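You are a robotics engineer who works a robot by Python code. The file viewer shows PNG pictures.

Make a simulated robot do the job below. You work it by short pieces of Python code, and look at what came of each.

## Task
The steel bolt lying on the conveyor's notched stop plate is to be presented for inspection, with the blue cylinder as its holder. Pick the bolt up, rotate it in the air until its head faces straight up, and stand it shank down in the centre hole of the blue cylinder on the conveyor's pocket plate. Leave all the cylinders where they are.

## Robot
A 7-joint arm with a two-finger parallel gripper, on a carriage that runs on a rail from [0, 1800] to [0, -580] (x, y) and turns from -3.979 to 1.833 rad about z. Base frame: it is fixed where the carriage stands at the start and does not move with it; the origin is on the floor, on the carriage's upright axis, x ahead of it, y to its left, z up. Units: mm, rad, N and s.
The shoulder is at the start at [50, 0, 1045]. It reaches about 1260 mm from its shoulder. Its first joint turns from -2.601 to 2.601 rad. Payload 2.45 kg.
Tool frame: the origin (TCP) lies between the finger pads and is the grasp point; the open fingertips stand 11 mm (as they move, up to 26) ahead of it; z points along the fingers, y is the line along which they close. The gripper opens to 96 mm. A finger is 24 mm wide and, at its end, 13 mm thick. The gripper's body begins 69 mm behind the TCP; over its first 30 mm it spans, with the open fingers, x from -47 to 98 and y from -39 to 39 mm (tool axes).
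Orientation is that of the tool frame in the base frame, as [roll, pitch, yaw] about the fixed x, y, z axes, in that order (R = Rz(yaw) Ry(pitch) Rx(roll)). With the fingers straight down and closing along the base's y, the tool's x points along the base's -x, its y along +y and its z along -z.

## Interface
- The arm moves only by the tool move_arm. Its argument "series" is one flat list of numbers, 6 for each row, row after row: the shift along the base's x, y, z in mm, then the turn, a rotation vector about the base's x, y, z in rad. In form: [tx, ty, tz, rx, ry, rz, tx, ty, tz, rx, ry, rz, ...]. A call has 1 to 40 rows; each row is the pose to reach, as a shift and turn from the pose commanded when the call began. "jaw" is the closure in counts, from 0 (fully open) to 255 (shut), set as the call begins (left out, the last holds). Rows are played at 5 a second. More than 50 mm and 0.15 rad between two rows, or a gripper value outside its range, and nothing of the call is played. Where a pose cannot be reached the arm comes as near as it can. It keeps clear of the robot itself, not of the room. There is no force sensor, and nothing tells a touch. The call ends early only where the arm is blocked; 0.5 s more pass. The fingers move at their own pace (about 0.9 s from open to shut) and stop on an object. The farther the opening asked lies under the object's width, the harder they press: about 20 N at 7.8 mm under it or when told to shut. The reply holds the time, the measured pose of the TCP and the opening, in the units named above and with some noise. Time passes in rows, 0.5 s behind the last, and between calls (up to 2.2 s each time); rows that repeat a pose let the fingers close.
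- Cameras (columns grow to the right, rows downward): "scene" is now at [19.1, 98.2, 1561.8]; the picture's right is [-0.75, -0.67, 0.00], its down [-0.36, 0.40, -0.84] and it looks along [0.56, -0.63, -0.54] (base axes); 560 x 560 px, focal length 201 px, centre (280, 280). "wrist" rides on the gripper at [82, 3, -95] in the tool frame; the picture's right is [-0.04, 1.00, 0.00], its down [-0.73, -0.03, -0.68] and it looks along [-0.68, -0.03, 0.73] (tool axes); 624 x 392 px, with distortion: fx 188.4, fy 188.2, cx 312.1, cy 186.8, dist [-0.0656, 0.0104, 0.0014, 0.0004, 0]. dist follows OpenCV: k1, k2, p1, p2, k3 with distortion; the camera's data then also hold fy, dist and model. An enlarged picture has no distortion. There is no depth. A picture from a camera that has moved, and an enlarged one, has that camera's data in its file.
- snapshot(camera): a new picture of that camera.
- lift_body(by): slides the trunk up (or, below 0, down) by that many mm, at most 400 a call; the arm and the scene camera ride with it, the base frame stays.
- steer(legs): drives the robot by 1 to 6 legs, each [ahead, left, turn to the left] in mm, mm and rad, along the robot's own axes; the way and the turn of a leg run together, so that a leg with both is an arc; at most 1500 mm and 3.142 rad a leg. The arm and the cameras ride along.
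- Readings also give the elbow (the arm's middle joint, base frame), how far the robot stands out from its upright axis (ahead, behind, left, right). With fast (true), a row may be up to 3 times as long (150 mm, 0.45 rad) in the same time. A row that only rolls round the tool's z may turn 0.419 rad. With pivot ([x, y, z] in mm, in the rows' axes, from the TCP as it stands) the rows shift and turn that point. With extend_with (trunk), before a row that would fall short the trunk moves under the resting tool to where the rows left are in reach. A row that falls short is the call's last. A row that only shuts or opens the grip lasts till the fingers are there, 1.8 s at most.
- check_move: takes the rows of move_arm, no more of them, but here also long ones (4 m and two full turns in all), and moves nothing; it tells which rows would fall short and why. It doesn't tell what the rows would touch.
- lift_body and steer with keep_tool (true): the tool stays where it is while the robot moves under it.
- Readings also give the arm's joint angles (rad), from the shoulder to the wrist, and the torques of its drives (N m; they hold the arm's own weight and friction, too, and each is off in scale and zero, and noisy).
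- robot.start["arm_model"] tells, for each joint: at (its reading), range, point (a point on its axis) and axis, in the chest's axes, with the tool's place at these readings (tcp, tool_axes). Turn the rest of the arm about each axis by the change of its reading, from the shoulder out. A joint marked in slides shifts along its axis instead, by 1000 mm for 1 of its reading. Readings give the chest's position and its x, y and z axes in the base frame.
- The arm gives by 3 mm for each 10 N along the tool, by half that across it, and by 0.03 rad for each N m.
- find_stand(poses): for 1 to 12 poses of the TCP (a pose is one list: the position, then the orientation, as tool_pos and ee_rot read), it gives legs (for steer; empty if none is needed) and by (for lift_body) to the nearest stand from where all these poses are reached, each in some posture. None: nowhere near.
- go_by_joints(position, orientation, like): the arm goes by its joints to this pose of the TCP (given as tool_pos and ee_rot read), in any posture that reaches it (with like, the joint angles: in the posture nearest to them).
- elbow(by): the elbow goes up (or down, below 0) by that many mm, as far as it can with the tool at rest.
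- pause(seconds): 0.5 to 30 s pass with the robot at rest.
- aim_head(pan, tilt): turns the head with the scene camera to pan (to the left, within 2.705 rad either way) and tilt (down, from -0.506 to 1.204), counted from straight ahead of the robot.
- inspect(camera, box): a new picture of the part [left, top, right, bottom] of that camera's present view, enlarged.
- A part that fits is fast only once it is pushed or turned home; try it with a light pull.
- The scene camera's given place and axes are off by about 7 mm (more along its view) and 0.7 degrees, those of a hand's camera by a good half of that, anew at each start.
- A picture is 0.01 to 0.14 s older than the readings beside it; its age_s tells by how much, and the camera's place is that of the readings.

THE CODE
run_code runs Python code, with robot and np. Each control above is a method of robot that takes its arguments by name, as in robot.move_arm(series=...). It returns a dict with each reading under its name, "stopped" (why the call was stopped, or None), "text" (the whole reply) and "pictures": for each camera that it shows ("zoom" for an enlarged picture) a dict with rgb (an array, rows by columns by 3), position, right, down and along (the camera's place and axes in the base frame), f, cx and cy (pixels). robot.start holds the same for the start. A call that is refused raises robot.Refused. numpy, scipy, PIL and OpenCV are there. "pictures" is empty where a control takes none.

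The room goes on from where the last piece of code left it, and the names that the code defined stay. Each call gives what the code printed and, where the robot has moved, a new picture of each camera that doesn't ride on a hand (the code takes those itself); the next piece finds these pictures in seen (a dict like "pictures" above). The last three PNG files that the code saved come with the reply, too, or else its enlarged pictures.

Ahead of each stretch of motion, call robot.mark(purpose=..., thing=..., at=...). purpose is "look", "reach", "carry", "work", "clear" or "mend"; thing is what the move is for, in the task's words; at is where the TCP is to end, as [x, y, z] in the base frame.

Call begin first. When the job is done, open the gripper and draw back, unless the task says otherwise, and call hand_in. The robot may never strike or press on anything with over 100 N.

Request:
begin()

```text
The code runs in /workdir/runs/start0.
t: 0.0
tool_pos: [73.1, -910.0, 1165.4]
ee_rot: [-3.141, -0.001, -3.142]
width: 96.1
joint angles: [1.545, 1.927, 0.272, 0.239, 0.0, -1.927, -1.545]
joint torques: [-1.21, 30.83, 11.96, 7.73, -0.22, 0.14, -0.03]
elbow: [71.5, -817.6, 1349.2]
trunk travel left (down, up): [-550.0, 160.0]
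robot x, y, heading: [-0.3, 0.5, 0.001]
stands out: [218.0, 218.0, 2010.0, 980.0]
chest position: [-0.2, 0.5, 1044.7]
chest axes: [[1.0, 0.0, 0.0], [0.0, 1.0, 0.0], [0.0, 0.0, 1.0]]
head pan, tilt: [-0.843, 0.565]
at 0 s; pictures: scene
```

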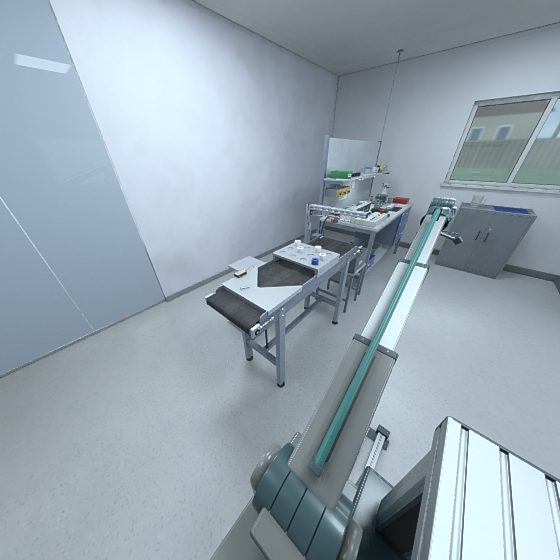

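```python
import json
print({k:v for k,v in robot.start.items() if k not in('pictures','text')})
print(robot.start['text'])
p=robot.start['pictures']
for k in p: print(k,{a:b for a,b in p[k].items() if a!='rgb'})
from PIL import Image
z1=robot.inspect(camera='scene',box=[200,220,360,380])
z2=robot.inspect(camera='scene',box=[215,250,295,330])
z3=robot.inspect(camera='scene',box=[270,220,350,300])
print({a:b for a,b in z3['pictures']['zoom'].items() if a!='rgb'}, z3['pictures']['zoom']['rgb'].shape)
```

```text
{'stopped': None, 't': 0.0, 'tool_pos': [73.1, -910.0, 1165.4], 'ee_rot': [-3.141, -0.001, -3.142], 'width': 96.1, 'joint angles': [1.545, 1.927, 0.272, 0.239, 0.0, -1.927, -1.545], 'joint torques': [-1.21, 30.83, 11.96, 7.73, -0.22, 0.14, -0.03], 'elbow': [71.5, -817.6, 1349.2], 'trunk travel left (down, up)': [-550.0, 160.0], 'robot x, y, heading': [-0.3, 0.5, 0.001], 'stands out': [218.0, 218.0, 2010.0, 980.0], 'chest position': [-0.2, 0.5, 1044.7], 'chest axes': [[1.0, 0.0, 0.0], [0.0, 1.0, 0.0], [0.0, 0.0, 1.0]], 'head pan, tilt': [-0.843, 0.565], 'arm_model': {'at': [1.54531, 1.92615, 0.27175, 0.23946, 0.0, -1.92632, -1.54531], 'range': [[-2.56563, 2.56563], [0.66323, 2.40855], [0.0, 0.29671], [0.0, 0.29671], [-2.86234, 2.86234], [-2.00713, 2.00713], [-3.00197, 3.00197]], 'point': [[50.0, 0.0, -130.0], [50.0, 0.0, 0.0], [64.6, -573.4, 212.9], [70.8, -816.6, 303.2], [70.8, -816.6, 303.2], [73.2, -910.4, 338.0], [73.2, -910.3, 273.0]], 'axis': [[0.0, 0.0, -1.0], [-0.9997, -0.0255, 0.0], [0.0239, -0.9372, 0.348], [0.0239, -0.9372, 0.348], [0.0239, -0.9372, 0.348], [-0.9997, -0.0254, 0.0], [-0.0001, 0.0001, -1.0]], 'slides': [False, False, True, True, False, False, False], 'tcp': [73.2, -910.3, 121.4], 'tool_axes': [[-1.0, 0.0, 0.0001], [0.0, 1.0, 0.0001], [-0.0001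, 0.0001, -1.0]]}}
t: 0.0
tool_pos: [73.1, -910.0, 1165.4]
ee_rot: [-3.141, -0.001, -3.142]
width: 96.1
joint angles: [1.545, 1.927, 0.272, 0.239, 0.0, -1.927, -1.545]
joint torques: [-1.21, 30.83, 11.96, 7.73, -0.22, 0.14, -0.03]
elbow: [71.5, -817.6, 1349.2]
trunk travel left (down, up): [-550.0, 160.0]
robot x, y, heading: [-0.3, 0.5, 0.001]
stands out: [218.0, 218.0, 2010.0, 980.0]
chest position: [-0.2, 0.5, 1044.7]
chest axes: [[1.0, 0.0, 0.0], [0.0, 1.0, 0.0], [0.0, 0.0, 1.0]]
head pan, tilt: [-0.843, 0.565]
scene {'position': array([  19.1,   98.2, 1561.8]), 'right': array([-0.7461, -0.6659,  0.    ]), 'down': array([-0.357 ,  0.4   , -0.8442]), 'along': array([ 0.5621, -0.6298, -0.5361]), 'f': 200.6, 'cx': 280.0, 'cy': 280.0, 'age_s': 0.024}
wrist {'position': array([  -8.8, -906.7, 1260.5]), 'right': array([ 3.990e-02,  9.992e-01, -2.000e-04]), 'down': array([ 0.7327, -0.0291,  0.6798]), 'along': array([ 0.6793, -0.0273, -0.7333]), 'f': 188.4, 'cx': 312.1, 'cy': 186.8, 'fy': 188.2, 'dist': array([-0.0656,  0.0104,  0.0014,  0.0004,  0.    ]), 'model': 'radial', 'age_s': 0.017}
{'position': array([  19.1,   98.2, 1561.8]), 'right': array([-0.7461, -0.6659,  0.    ]), 'down': array([-0.357 ,  0.4   , -0.8442]), 'along': array([ 0.5621, -0.6298, -0.5361]), 'f': 1404.5, 'cx': 70.0, 'cy': 420.0, 'age_s': 0.024} (560, 560, 3)
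at 0 s; pictures: 002_zoom.png, 003_zoom.png, 004_zoom.png
```

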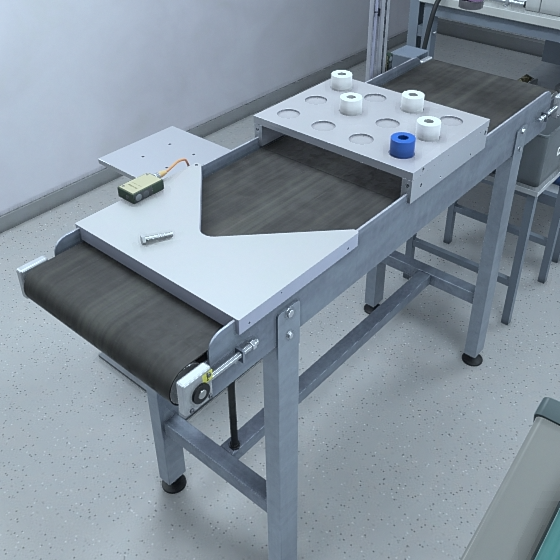

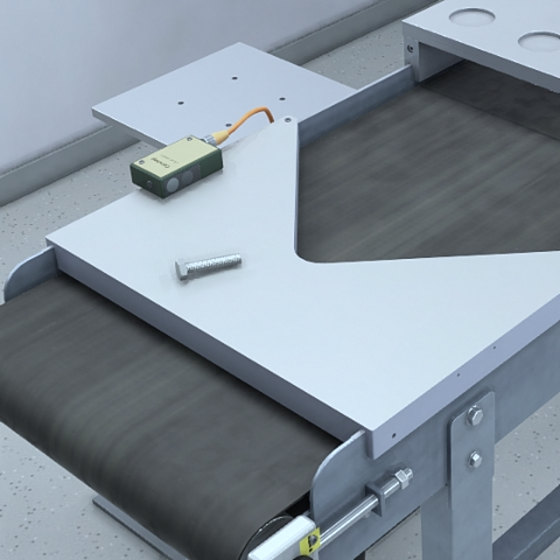

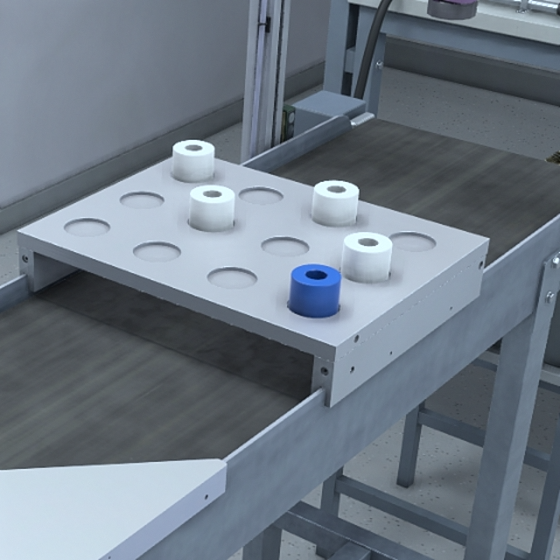

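```python
w=robot.snapshot(camera='wrist')
Image.fromarray(w['pictures']['wrist']['rgb']).resize((1248,784),Image.LANCZOS).save('w0.png')
zb=robot.inspect(camera='scene',box=[230,273,260,303])
zc=robot.inspect(camera='scene',box=[300,246,330,276])
Image.fromarray(zb['pictures']['zoom']['rgb']).save('zb.png')
Image.fromarray(zc['pictures']['zoom']['rgb']).save('zc.png')
```

```text
at 0 s; pictures: w0.png, zb.png, zc.png
```

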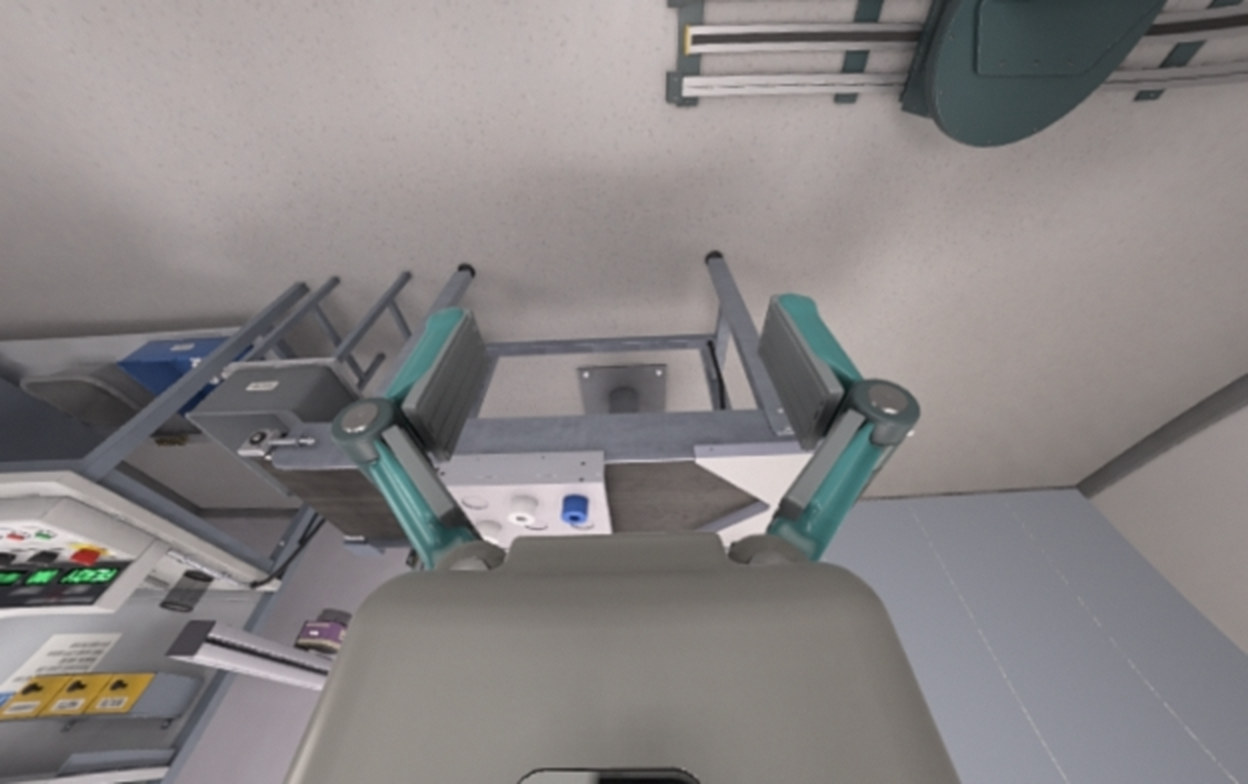

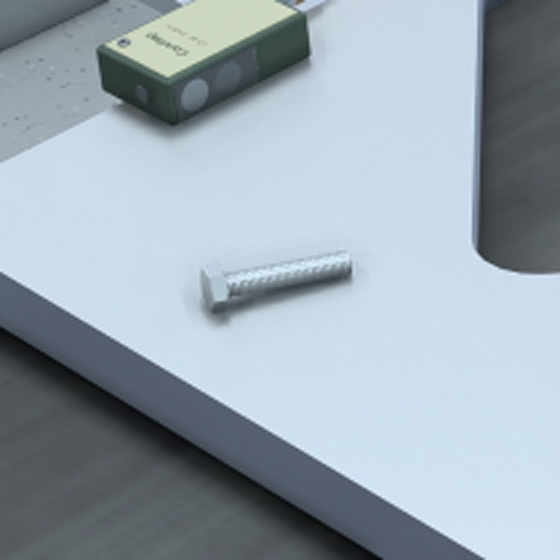

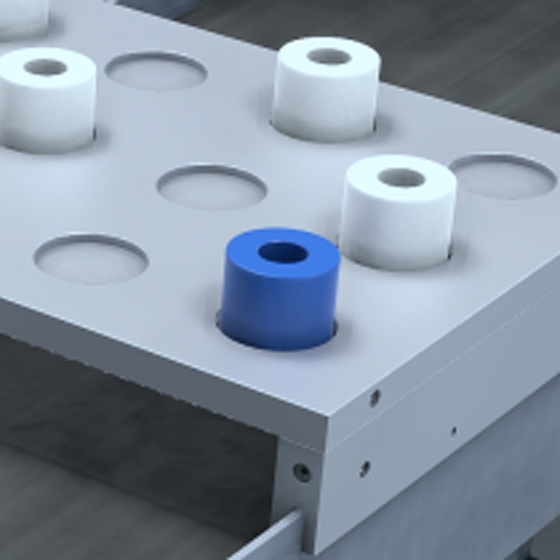

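```python
zw=robot.inspect(camera='wrist',box=[235,205,335,275])
zw2=robot.inspect(camera='wrist',box=[320,200,420,270])
for z in (zw,zw2,zb,zc):
    P=z['pictures']['zoom'];print({a:b for a,b in P.items() if a!='rgb'},P['rgb'].shape)
```

```text
{'position': array([  -8.8, -906.7, 1260.5]), 'right': array([ 3.990e-02,  9.992e-01, -2.000e-04]), 'down': array([ 0.7327, -0.0291,  0.6798]), 'along': array([ 0.6793, -0.0273, -0.7333]), 'f': 1015.0, 'cx': 462.1, 'cy': -98.2, 'age_s': 0.017} (388, 624, 3)
{'position': array([  -8.8, -906.7, 1260.5]), 'right': array([ 3.990e-02,  9.992e-01, -2.000e-04]), 'down': array([ 0.7327, -0.0291,  0.6798]), 'along': array([ 0.6793, -0.0273, -0.7333]), 'f': 1007.0, 'cx': -6.9, 'cy': -70.7, 'age_s': 0.017} (388, 624, 3)
{'position': array([  19.1,   98.2, 1561.8]), 'right': array([-0.7461, -0.6659,  0.    ]), 'down': array([-0.357 ,  0.4   , -0.8442]), 'along': array([ 0.5621, -0.6298, -0.5361]), 'f': 3210.2, 'cx': 840.0, 'cy': 152.0, 'age_s': 0.024} (560, 560, 3)
{'position': array([  19.1,   98.2, 1561.8]), 'right': array([-0.7461, -0.6659,  0.    ]), 'down': array([-0.357 ,  0.4   , -0.8442]), 'along': array([ 0.5621, -0.6298, -0.5361]), 'f': 3210.2, 'cx': -280.0, 'cy': 584.0, 'age_s': 0.024} (560, 560, 3)
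at 0 s; pictures: 008_zoom.png, 009_zoom.png
```

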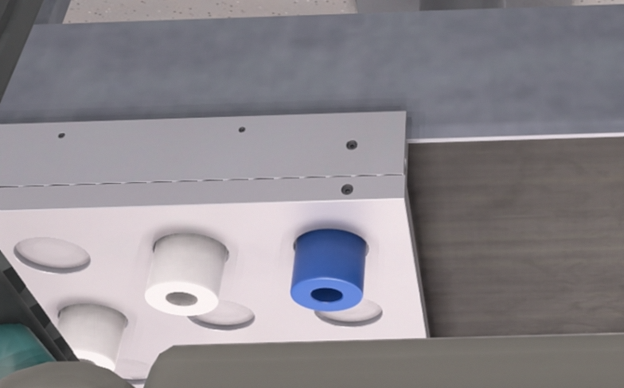

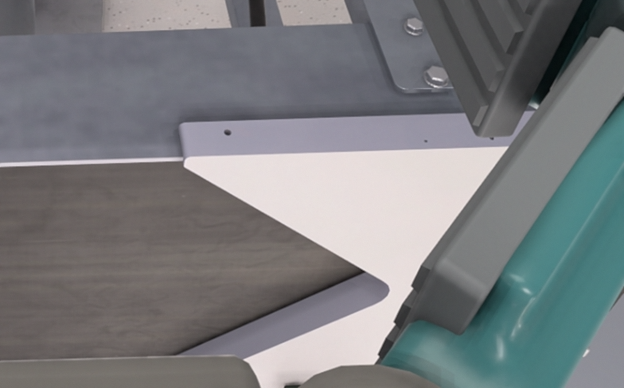

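```python
import cv2
from scipy.spatial.transform import Rotation as Rot
def PP(z): 
    p=z['pictures']; return p['zoom'] if 'zoom' in p else list(p.values())[0]
def ray(P,u,v):
    if 'dist' in P:
        K=np.array([[P['f'],0,P['cx']],[0,P['fy'],P['cy']],[0,0,1]])
        x,y=cv2.undistortPoints(np.array([[[u,v]]],float),K,np.array(P['dist'])).ravel()
    else: x,y=(u-P['cx'])/P['f'],(v-P['cy'])/P['f']
    d=np.array(P['along'])+x*np.array(P['right'])+y*np.array(P['down'])
    return np.array(P['position'],float),d/np.linalg.norm(d)
def tri(*rs):
    A=np.zeros((3,3));b=np.zeros(3)
    for o,d in rs:
        M=np.eye(3)-np.outer(d,d);A+=M;b+=M@o
    X=np.linalg.solve(A,b)
    return X,[float(np.linalg.norm(np.cross(X-o,d))) for o,d in rs]
def onz(r,z):
    o,d=r; return o+d*(z-o[2])/d[2]
def proj(P,X):
    d=np.array(X)-P['position']; z=d@P['along']; x=d@P['right']/z; y=d@P['down']/z
    if 'dist' in P:
        k1,k2,p1,p2,k3=P['dist'];r2=x*x+y*y;s=1+k1*r2+k2*r2*r2
        x,y=x*s+2*p1*x*y+p2*(r2+2*x*x),y*s+p1*(r2+2*y*y)+2*p2*x*y
        return np.array([P['cx']+P['f']*x,P['cy']+P['fy']*y])
    return np.array([P['cx']+P['f']*x,P['cy']+P['f']*y])
np.set_printoptions(precision=2,suppress=True)
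for n,a,b in [('hole',(283,252),(326,295)),('corner',(329,416),(407,198)),('screw',(375,398),(347,189)),('screw2',(365,469),(351,145)),('small',(454,431),(241,129)),('white',(401,177),(182,299))]:
    print(n,tri(ray(PP(zc),*a),ray(PP(zw),*b)))
print('tip',tri(ray(PP(z3),226,461),ray(PP(zw2),184,157)))
print('hole',tri(ray(PP(z3),206,497),ray(PP(zw2),227,132)))
print('bolt1',tri(ray(PP(z2),476,415),ray(PP(zw2),436,76)))
print('bolt2',tri(ray(PP(z2),476,459),ray(PP(zw2),414,25)))
print('h',tri(ray(PP(z2),459,375),ray(PP(zw2),493,138)))
print('h',tri(ray(PP(z2),495,347),ray(PP(zw2),426,141)))
```

```text
hole (array([  691.07, -1032.83,   917.36]), [0.22726096442547972, 0.2272609644254725])
corner (array([ 622.85, -970.9 ,  883.24]), [1.7497512187527433, 1.7497512187526485])
screw (array([  625.64, -1014.05,   873.27]), [1.6086785620854145, 1.6086785620855075])
screw2 (array([  626.19, -1014.25,   836.68]), [1.754295684275429, 1.7542956842752067])
small (array([  628.91, -1099.05,   818.81]), [1.9587743524791217, 1.9587743524789434])
white (array([  694.87, -1138.37,   916.2 ]), [0.04221269019067498, 0.04221269019068867])
tip (array([ 621.31, -792.98,  836.27]), [3.555837325837666, 3.555837325837562])
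hole (array([ 617.34, -758.74,  816.94]), [2.6684378196924756, 2.6684378196923446])
bolt1 (array([ 611.27, -593.55,  774.55]), [2.863988042084675, 2.8639880420844697])
bolt2 (array([ 611.35, -594.72,  723.22]), [3.435140276881742, 3.435140276881639])
h (array([ 611.03, -571.18,  831.97]), [2.5911965232161394, 2.591196523216232])
h (array([ 612.81, -618.6 ,  832.12]), [2.7034558754160307, 2.70345587541608])
at 0 s; pictures: none, as the robot has not moved
```

```python
Pb=PP(zb);Pc=PP(zc)
Image.fromarray(Pb['rgb'][230:340,180:380]).resize((1200,660),Image.BICUBIC).save('b.png')
for z in (835,840,845):
    h=onz(ray(Pb,208,289),z+8);t=onz(ray(Pb,351,263),z+5)
    print(z,h,t,np.linalg.norm(h-t),np.degrees(np.arctan2(*(t-h)[[1,0]])))
for a in [(258,252),(308,252),(226,254),(340,254),(283,241),(283,263)]: print(a,onz(ray(Pc,*a),917))
P2=PP(z2)
for a in [(47,238),(373,431),(288,116),(298,250),(310,262),(132,181),(165,199),(222,170),(165,178)]: print(a,onz(ray(P2,*a),838))
P3=PP(z3)
for a in [(18,231),(335,347),(490,238)]: print(a,onz(ray(P3,*a),883))
for a in [(193,147),(212,193),(336,188),(368,242),(316,274)]: print(a,onz(ray(P3,*a),917))
```

```text
835 [ 890.7 -506.9  843. ] [ 866.18 -558.79  840.  ] 57.46787984929782 -115.29487069664384
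840 [ 884.64 -502.7   848.  ] [ 860.31 -554.24  845.  ] 57.0759322081288 -115.26445414297322
845 [ 878.58 -498.49  853.  ] [ 854.45 -549.69  850.  ] 56.68400828671663 -115.23361579153908
(258, 252) [  700.09 -1026.44   917.  ]
(308, 252) [  683.39 -1041.34   917.  ]
(226, 254) [  709.65 -1015.24   917.  ]
(340, 254) [  671.62 -1049.17   917.  ]
(283, 241) [  697.87 -1043.21   917.  ]
(283, 263) [  685.69 -1024.68   917.  ]
(47, 238) [1029.3  -462.57  838.  ]
(373, 431) [ 613.65 -473.09  838.  ]
(288, 116) [1037.35 -773.19  838.  ]
(298, 250) [ 840.06 -604.7   838.  ]
(310, 262) [ 817.6  -598.67  838.  ]
(132, 181) [1053.24 -578.5   838.  ]
(165, 199) [1001.89 -579.05  838.  ]
(222, 170) [1002.96 -651.98  838.  ]
(165, 178) [1033.37 -603.97  838.  ]
(18, 231) [1043.75 -960.53  883.  ]
(335, 347) [ 625.72 -972.26  883.  ]
(490, 238) [  631.95 -1302.91   883.  ]
(193, 147) [ 1000.41 -1229.27   917.  ]
(212, 193) [  897.37 -1130.83   917.  ]
(336, 188) [  799.01 -1238.03   917.  ]
(368, 242) [  693.85 -1136.65   917.  ]
(316, 274) [  692.93 -1035.11   917.  ]
at 0 s; pictures: b.png
```

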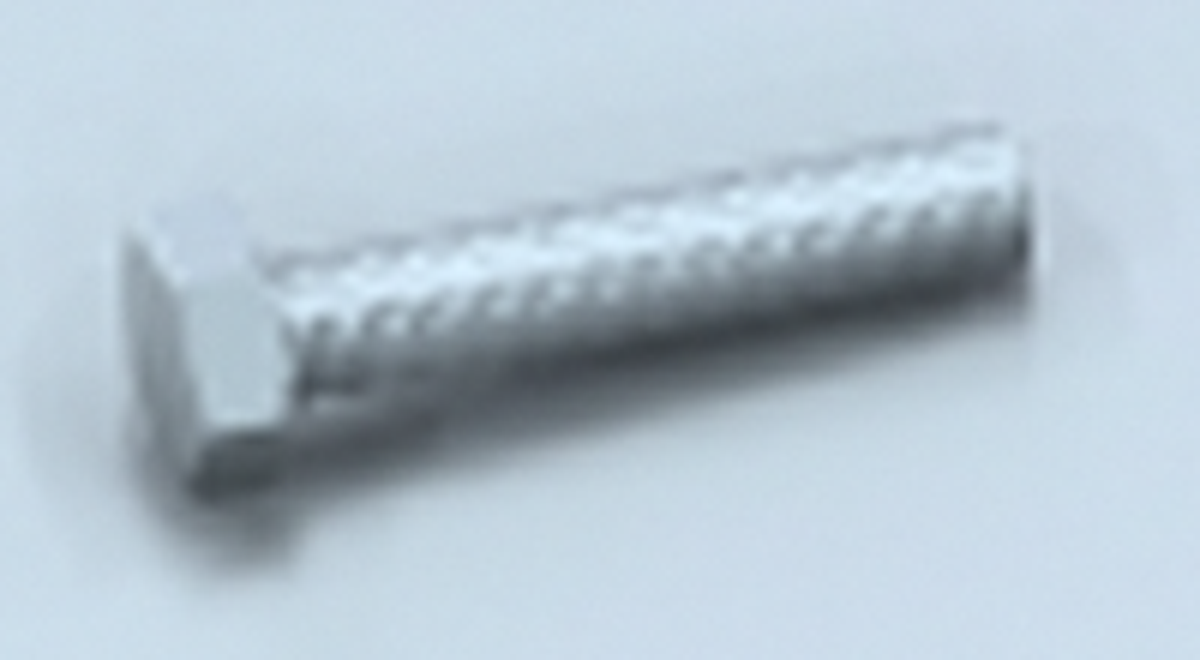

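```python
f0l=robot.inspect(camera='wrist',box=[160,140,290,240])
f0r=robot.inspect(camera='wrist',box=[345,135,475,235])
r0=robot.start
def Rof(r): return Rot.from_euler('xyz',r['ee_rot']).as_matrix()
def Tof(r): return np.array(r['tool_pos'],float)
for z,nm,s in ((f0l,'fl',-1),(f0r,'fr',1)):
    P=PP(z); im=cv2.resize(P['rgb'],None,fx=2,fy=2,interpolation=cv2.INTER_CUBIC)
    for x in (-12,12):
        for zz in (11,-11,-26):
            u=proj(P,Tof(r0)+Rof(r0)@np.array([x,s*48,zz]))
            cv2.circle(im,(int(u[0]*2),int(u[1]*2)),3,(255,0,0),-1)
    Image.fromarray(im).save(nm+'.png')
print(f0l.keys())
```

```text
dict_keys(['stopped', 'text', '3.70 times; it has an f, cx and cy of its own', 'pictures'])
at 0 s; pictures: fl.png, fr.png
```

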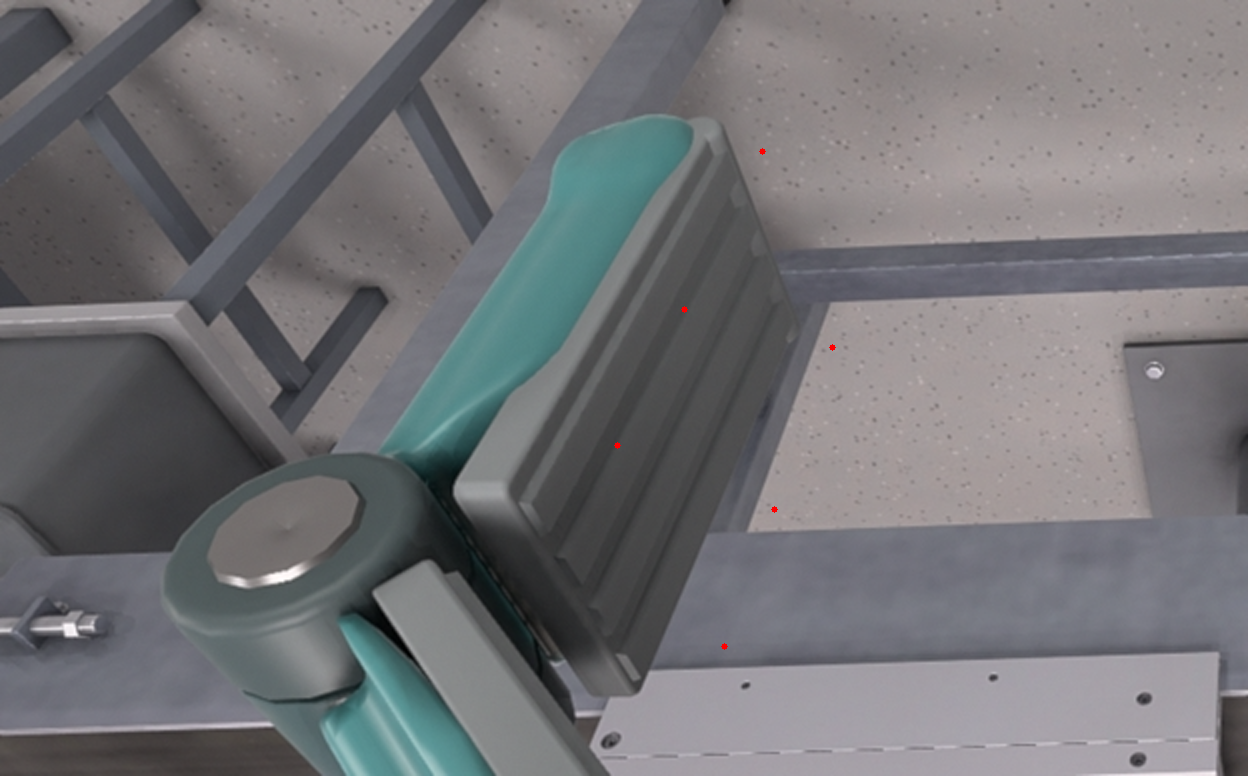

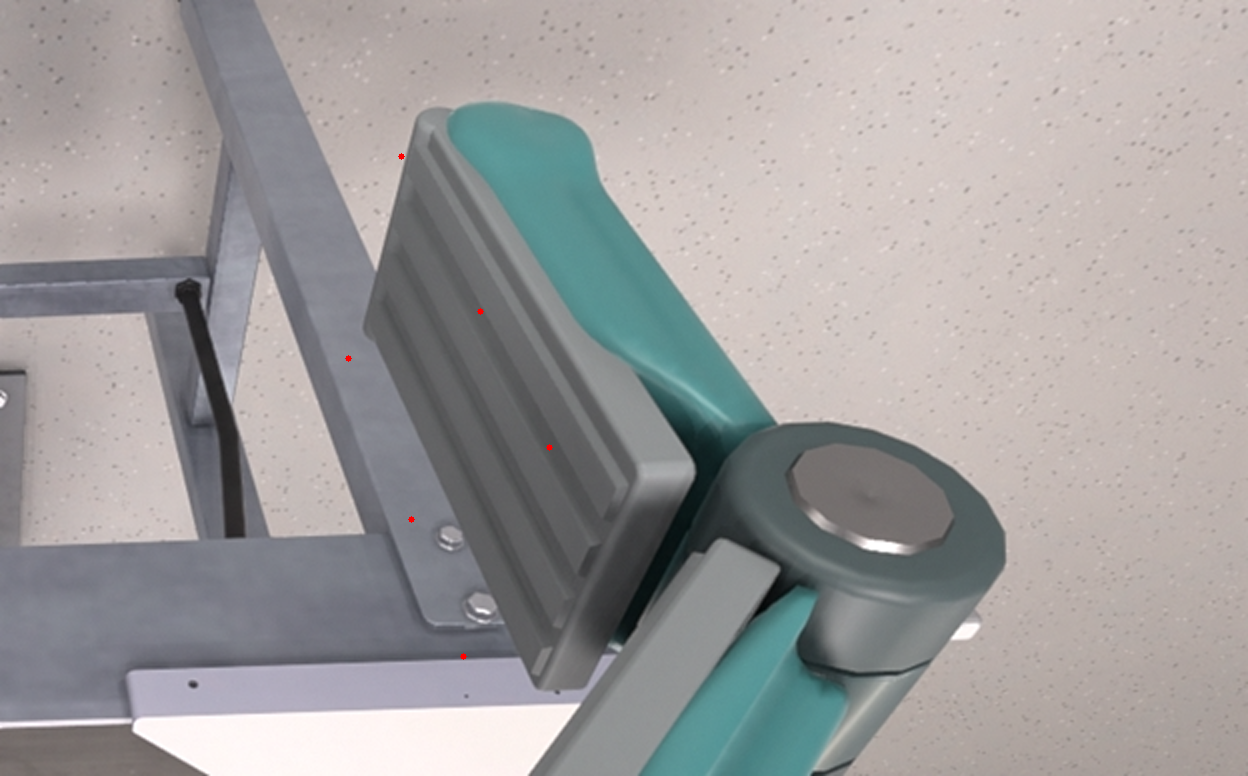

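```python
from scipy.optimize import least_squares
R0,T0=Rof(r0),Tof(r0)
Pw=w['pictures']['wrist']
camT=R0.T@(Pw['position']-T0); camR=R0.T@np.c_[Pw['right'],Pw['down'],Pw['along']]
print(camT,camR)
obs=[(f0l,-1,1,0,(722,120)),(f0l,-1,-1,0,(800,335)),(f0l,-1,1,1,(503,485)),(f0l,-1,-1,1,(637,692)),
     (f0r,1,1,0,(418,112)),(f0r,1,-1,0,(363,330)),(f0r,1,1,1,(638,465)),(f0r,1,-1,1,(538,687))]
for y0 in (48,49,50):
    def res(p):
        o=[]
        Rc=Rot.from_rotvec(p[3:6]).as_matrix()@camR
        for z,sy,sx,bk,uv in obs:
            P=PP(z);X=np.array([sx*p[6],sy*y0,p[7] if bk else 11]);c=Rc.T@(X-camT-p[:3])
            o+=list((np.array([P['cx'],P['cy']])+P['f']*c[:2]/c[2]-np.array(uv)/2)/1.5)
        return np.r_[o,p[:3]/4,p[3:6]/0.006]
    s=least_squares(res,[0,0,0,0,0,0,12,-26]);print(y0,s.x[:3],np.degrees(s.x[3:6]),s.x[6:],np.abs(s.fun).max())

am=robot.start['arm_model']
def fk(q):
    R=np.eye(3);t=np.zeros(3)
    for i in range(7):
        a=np.array(am['axis'][i]);a=a/np.linalg.norm(a);p=np.array(am['point'][i]);d=q[i]-am['at'][i]
        if am['slides'][i]: t=t+R@a*1000*d
        else:
            Ri=Rot.from_rotvec(a*d).as_matrix();t=t+R@(p-Ri@p);R=R@Ri
    return R@np.array(am['tcp'])+t,R@np.array(am['tool_axes']).T
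def ik(T,R,chest,q0):
    def f(x):
        q=[x[0],x[1],x[2]/2,x[2]/2,*x[3:]];t,r=fk(q)
        return np.r_[t+chest-T,300*Rot.from_matrix(r@R.T).as_rotvec()]
    s=least_squares(f,[q0[0],q0[1],q0[2]+q0[3],*q0[4:]]);x=s.x
    return np.array([x[0],x[1],x[2]/2,x[2]/2,*x[3:]])
def graspR(hd,al):
    b=np.array([np.cos(hd),np.sin(hd),0]);Z=np.array([0,0,1.])
    z=np.sin(al)*b-np.cos(al)*Z;x=np.cos(al)*b+np.sin(al)*Z
    return np.c_[x,np.cross(z,x),z]
Rg=graspR(np.radians(-115.3),np.radians(45))
head=np.array([887,-504,846.])
Tg=head-Rg[:,2]*22+Rg[:,0]*8
Tp=Tg-Rg[:,2]*110
print(Tg,Tp)
def path(Ta,Ra,pts,step=45,astep=0.12):
    pass
q=np.array(r0['joint angles'])
rv=Rot.from_matrix(Rg@R0.T).as_rotvec();print(rv,np.linalg.norm(rv))
for s in np.linspace(0,1,11):
    q=ik(T0+s*(Tp-T0),Rot.from_rotvec(rv*s).as_matrix()@R0,np.array([0,0,1044.7]),q);print(s,T0+s*(Tp-T0),q)
print(ik(Tg,Rg,np.array([0,0,1044.7]),q))
```

```text
[ 82.     3.21 -95.02] [[-0.04 -0.73 -0.68]
 [ 1.   -0.03 -0.03]
 [-0.   -0.68  0.73]]
48 [-9.41  0.63  2.87] [-0.36  1.26  0.42] [ 11.46 -31.5 ] 3.666285896579488
49 [-7.89  0.71  0.74] [-0.36  1.25  0.42] [ 11.7  -32.37] 3.648478197036482
50 [-6.38  0.79 -1.39] [-0.36  1.25  0.42] [ 11.94 -33.24] 3.630047529567339
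[ 891.23 -495.05  867.21] [ 924.47 -424.73  944.99]
[-0.44  0.7   1.07] 1.3503084881937881
0.0 [  73.1 -910.  1165.4] [ 1.55  1.93  0.26  0.26 -0.   -1.93 -1.55]
0.1 [ 158.24 -861.47 1143.36] [ 1.43  1.92  0.23  0.23 -0.08 -1.88 -1.56]
0.2 [ 243.37 -812.95 1121.32] [ 1.3   1.91  0.21  0.21 -0.16 -1.84 -1.56]
0.30000000000000004 [ 328.51 -764.42 1099.28] [ 1.16  1.89  0.19  0.19 -0.24 -1.81 -1.55]
0.4 [ 413.65 -715.89 1077.24] [ 1.02  1.86  0.18  0.18 -0.33 -1.78 -1.53]
0.5 [ 498.79 -667.36 1055.2 ] [ 0.87  1.83  0.18  0.18 -0.41 -1.75 -1.51]
0.6000000000000001 [ 583.92 -618.84 1033.16] [ 0.73  1.79  0.18  0.18 -0.49 -1.74 -1.49]
0.7000000000000001 [ 669.06 -570.31 1011.12] [ 0.61  1.75  0.19  0.19 -0.57 -1.73 -1.47]
0.8 [ 754.2  -521.78  989.08] [ 0.49  1.7   0.21  0.21 -0.65 -1.72 -1.47]
0.9 [ 839.33 -473.26  967.04] [ 0.39  1.66  0.23  0.23 -0.72 -1.72 -1.48]
1.0 [ 924.47 -424.73  944.99] [ 0.3   1.63  0.26  0.26 -0.78 -1.71 -1.51]
[ 0.37  1.55  0.26  0.26 -0.78 -1.6  -1.51]
at 0 s; pictures: none, as the robot has not moved
```

```python
def ease(n,acc=0.25):
    t=(np.arange(n)+0.5)/n
    v=np.minimum(1,np.minimum(t,1-t)/acc); v=np.sin(v*np.pi/2)
    return np.cumsum(v)/v.sum()
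cmdT,cmdR=T0.copy(),R0.copy()
def rows_of(poses):
    o=[]
    for T,R in poses: o+=list(T-cmdT)+list(Rot.from_matrix(R@cmdR.T).as_rotvec())
    return [float(a) for a in o]
def line(T,R,n):
    rv=Rot.from_matrix(R@cmdR.T).as_rotvec()
    return [(cmdT+s*(T-cmdT),Rot.from_rotvec(rv*s).as_matrix()@cmdR) for s in ease(n)]
def steps(poses):
    a=[(cmdT,cmdR)]+poses
    return max(np.linalg.norm(p[0]-q[0]) for p,q in zip(a,a[1:])),max(Rot.from_matrix(p[1]@q[1].T).magnitude() for p,q in zip(a,a[1:]))
def play(poses,**k):
    global cmdT,cmdR
    r=robot.move_arm(series=rows_of(poses),**k)
    cmdT,cmdR=poses[-1][0].copy(),poses[-1][1].copy()
    print(r['text']);return r
ps=line(Tp,Rg,26);print(steps(ps))
c=robot.check_move(series=rows_of(ps));print(c['text'])
```

```text
(np.float64(47.165149612478004), 0.06340598783002917)
every row is in reach
at 0 s; pictures: scene
```

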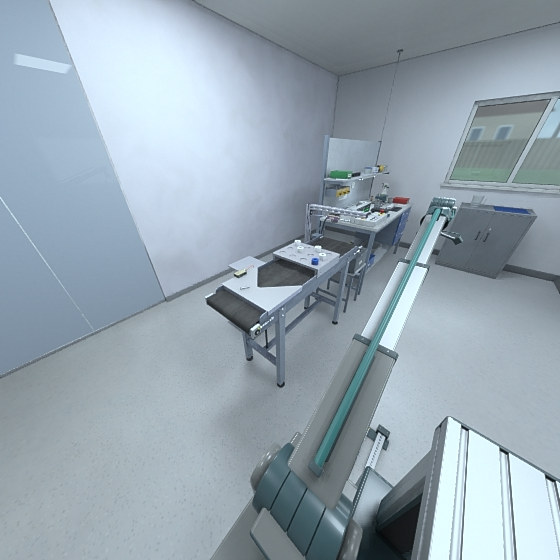

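```python
robot.mark(purpose='reach',thing='steel bolt',at=[float(a) for a in Tp])
r1=play(ps,jaw=135)
w1=robot.snapshot(camera='wrist');Pw1=w1['pictures']['wrist']
Image.fromarray(Pw1['rgb']).resize((1248,784),Image.LANCZOS).save('w1.png')
u=proj(Pw1,[875,-530,845]);print(u)
a1=robot.inspect(camera='wrist',box=[int(u[0]-52),int(u[1]-33),int(u[0]+52),int(u[1]+33)])
def save(z,n,k=2): Image.fromarray(cv2.resize(PP(z)['rgb'],None,fx=k,fy=k,interpolation=cv2.INTER_CUBIC)).save(n+'.png')
save(a1,'a1')
s1=robot.inspect(camera='scene',box=[200,235,290,325]);save(s1,'s1')
```

```text
t: 5.7
tool_pos: [925.3, -425.8, 946.4]
ee_rot: [-3.141, -0.782, -2.014]
width: 45.4
joint angles: [0.297, 1.627, 0.276, 0.25, -0.78, -1.712, -1.506]
joint torques: [-2.53, 33.69, 1.16, -0.33, -1.16, 0.1, 0.16]
elbow: [894.7, -256.6, 1092.3]
joints allow a turn about the tool's z of: [4.363, -1.396]
trunk travel left (down, up): [-550.0, 160.0]
robot x, y, heading: [-0.3, 0.5, 0.001]
stands out: [1045.0, 219.0, 2010.0, 790.0]
chest position: [-0.2, 0.5, 1044.7]
chest axes: [[1.0, 0.0, 0.0], [0.0, 1.0, 0.0], [0.0, 0.0, 1.0]]
head pan, tilt: [-0.843, 0.565]
[312.6   92.99]
at 6 s; pictures: scene, w1.png, a1.png, s1.png
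```

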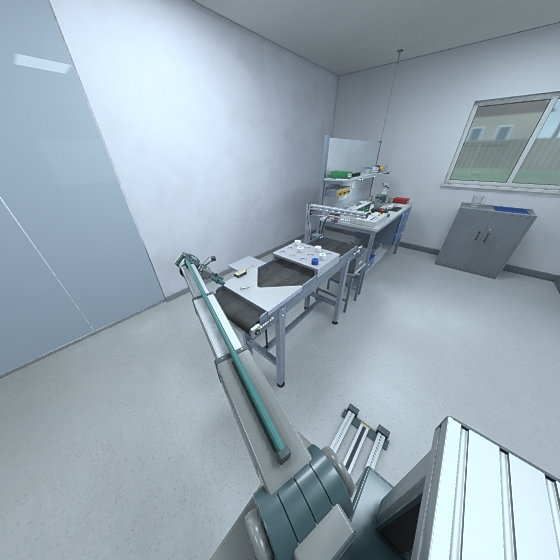

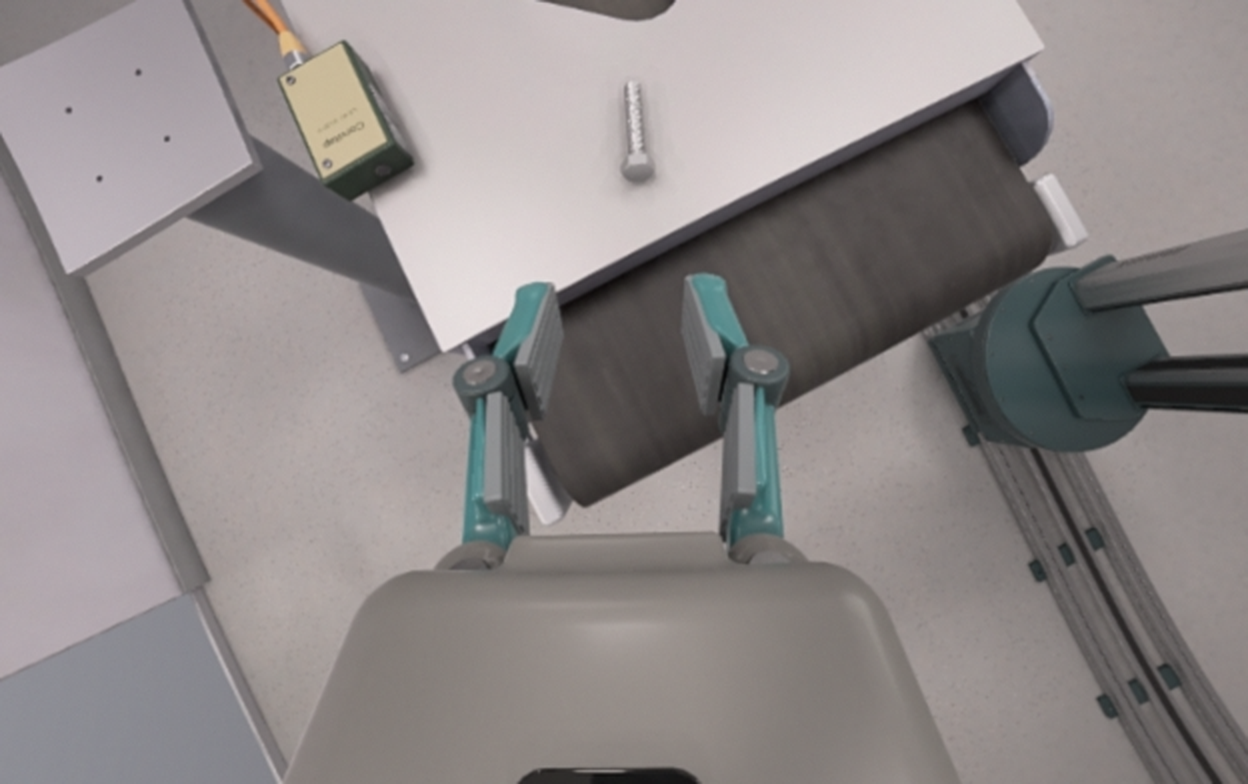

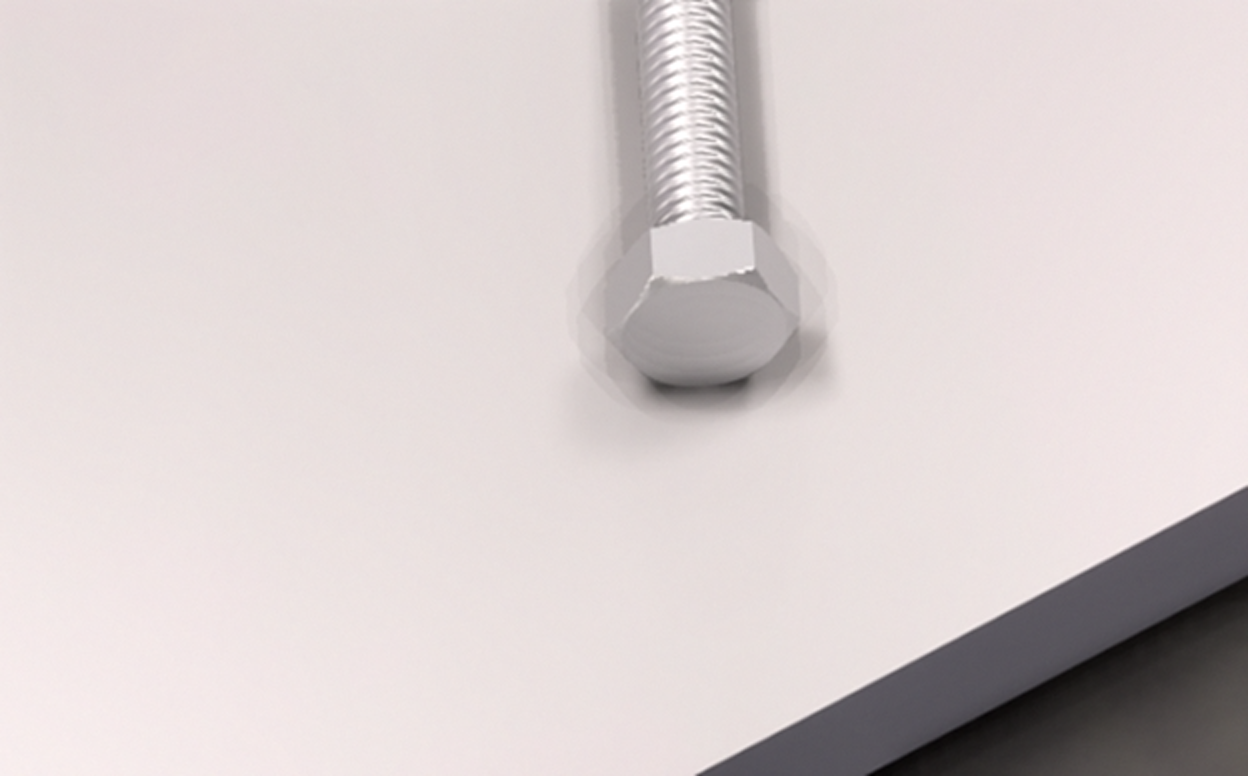

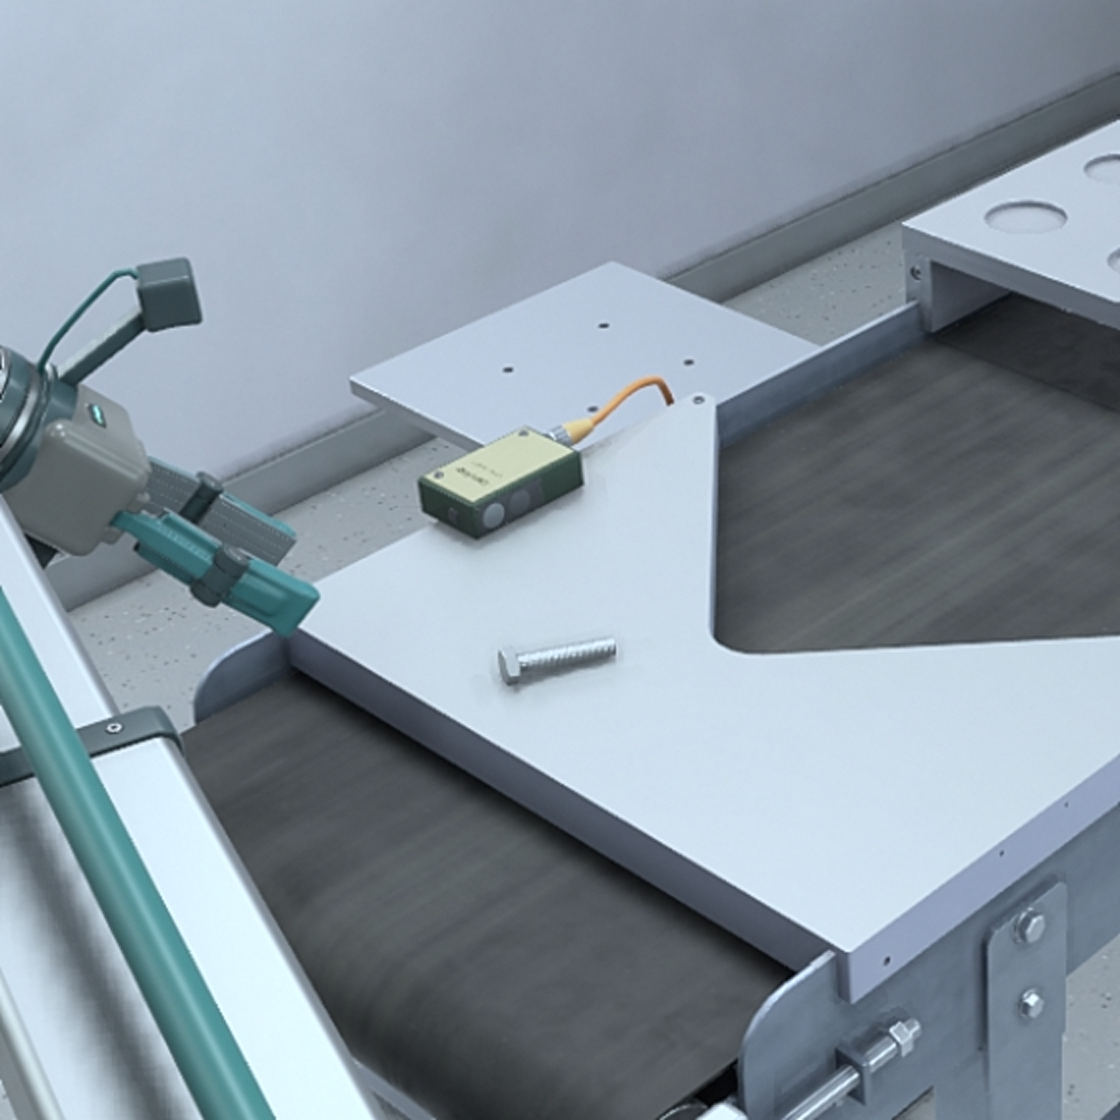

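```python
a2=robot.inspect(camera='wrist',box=[266,33,370,99]);save(a2,'a2')
a3=robot.inspect(camera='wrist',box=[215,125,405,245]);save(a3,'a3')
s2=robot.inspect(camera='scene',box=[205,255,255,305]);save(s2,'s2')
for z in (a2,a3,s2):
    P=PP(z);print({a:b for a,b in P.items() if a!='rgb'},P['rgb'].shape)
```

```text
{'position': array([ 926.4, -415.9, 1071.7]), 'right': array([-0.89,  0.45, -0.03]), 'down': array([ 0.45,  0.89, -0.03]), 'along': array([ 0.01, -0.04, -1.  ]), 'f': 1003.1, 'cx': 278.9, 'cy': 864.1, 'age_s': 0.022} (388, 624, 3)
{'position': array([ 926.4, -415.9, 1071.7]), 'right': array([-0.89,  0.45, -0.03]), 'down': array([ 0.45,  0.89, -0.03]), 'along': array([ 0.01, -0.04, -1.  ]), 'f': 594.2, 'cx': 319.2, 'cy': 200.5, 'age_s': 0.022} (388, 624, 3)
{'position': array([  19.1,   98.2, 1561.8]), 'right': array([-0.75, -0.67,  0.  ]), 'down': array([-0.36,  0.4 , -0.84]), 'along': array([ 0.56, -0.63, -0.54]), 'f': 2247.2, 'cx': 840.0, 'cy': 280.0, 'age_s': 0.029} (560, 560, 3)
at 6 s; pictures: a2.png, a3.png, s2.png
```

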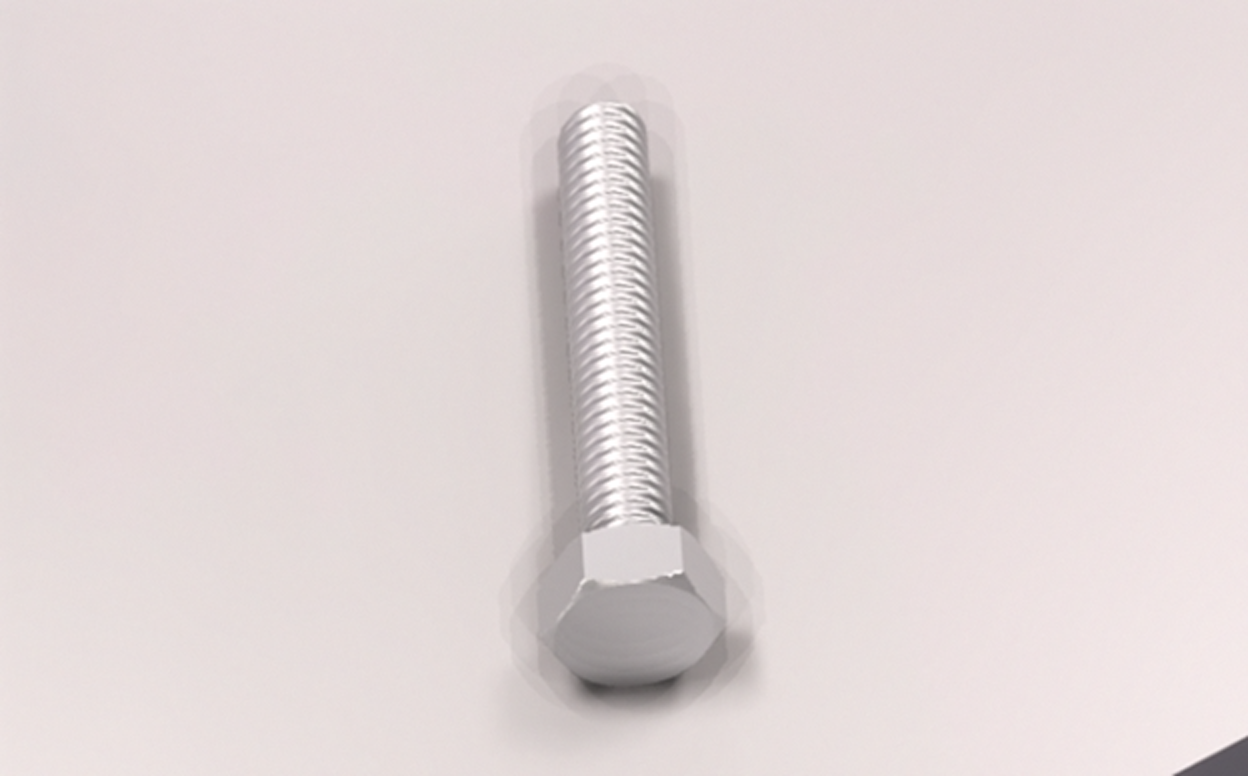

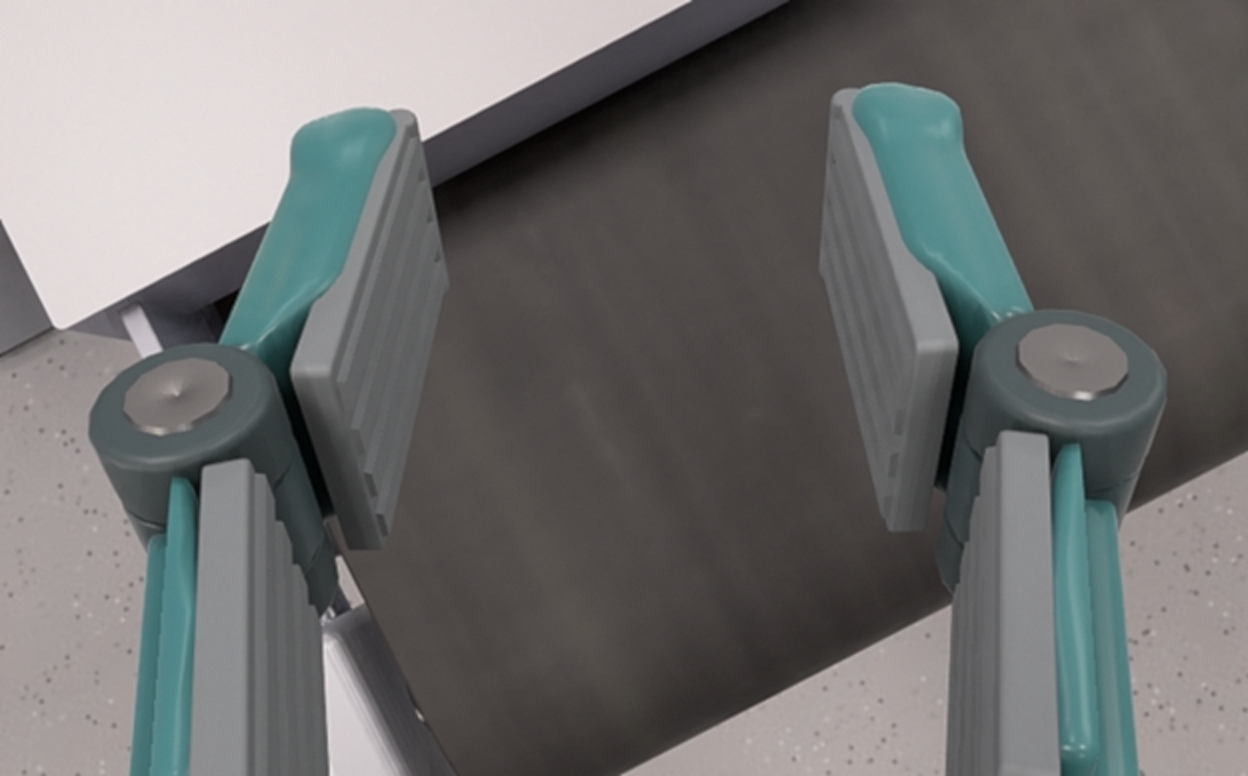

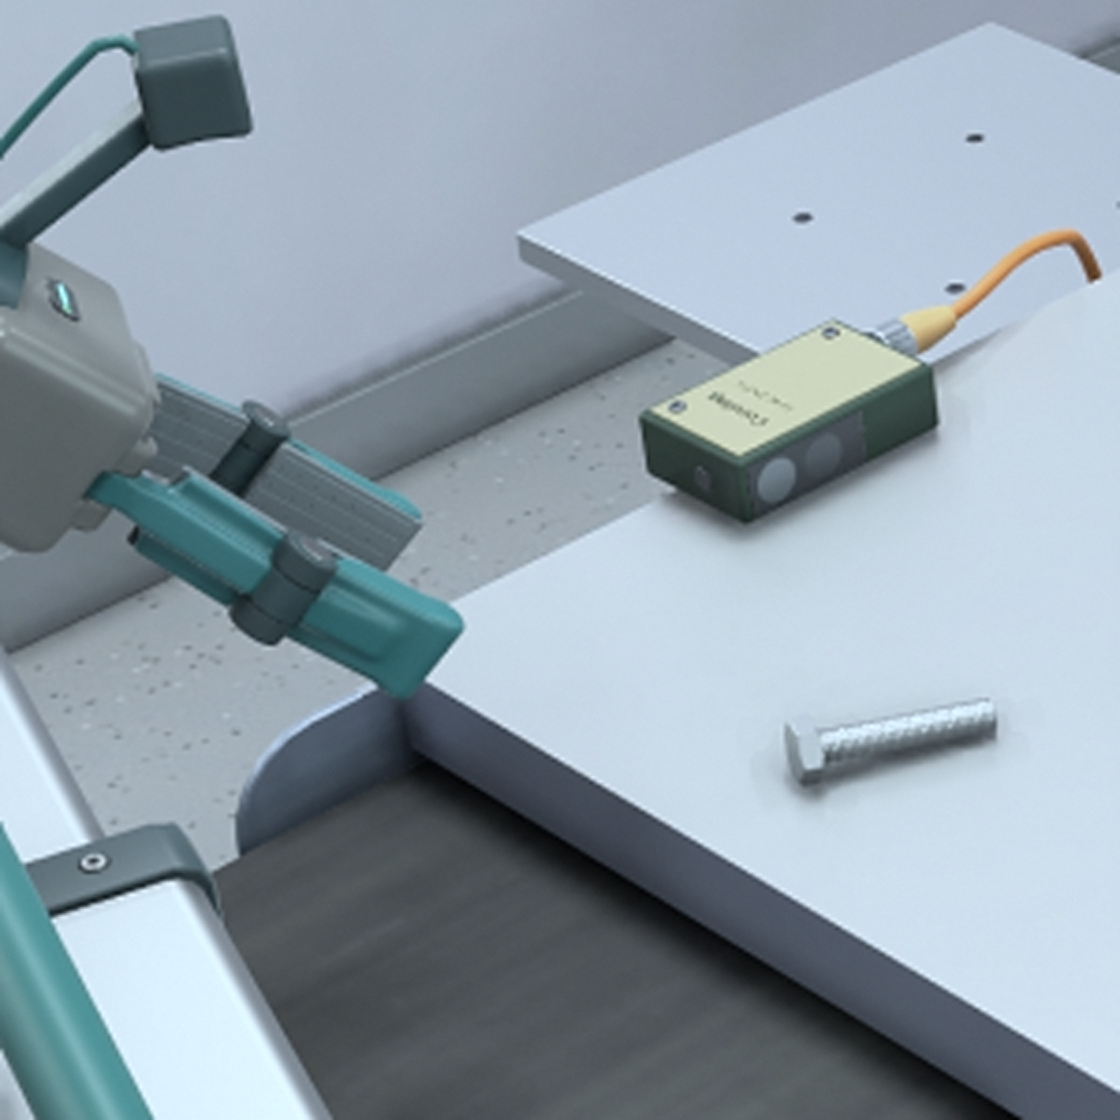

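```python
a4=robot.inspect(camera='wrist',box=[15,20,215,110]);save(a4,'a4')
a5=robot.inspect(camera='wrist',box=[460,0,564,66]);save(a5,'a5')
a6=robot.inspect(camera='wrist',box=[175,140,279,206]);save(a6,'a6')
```

```text
at 6 s; pictures: a4.png, a5.png, a6.png
```

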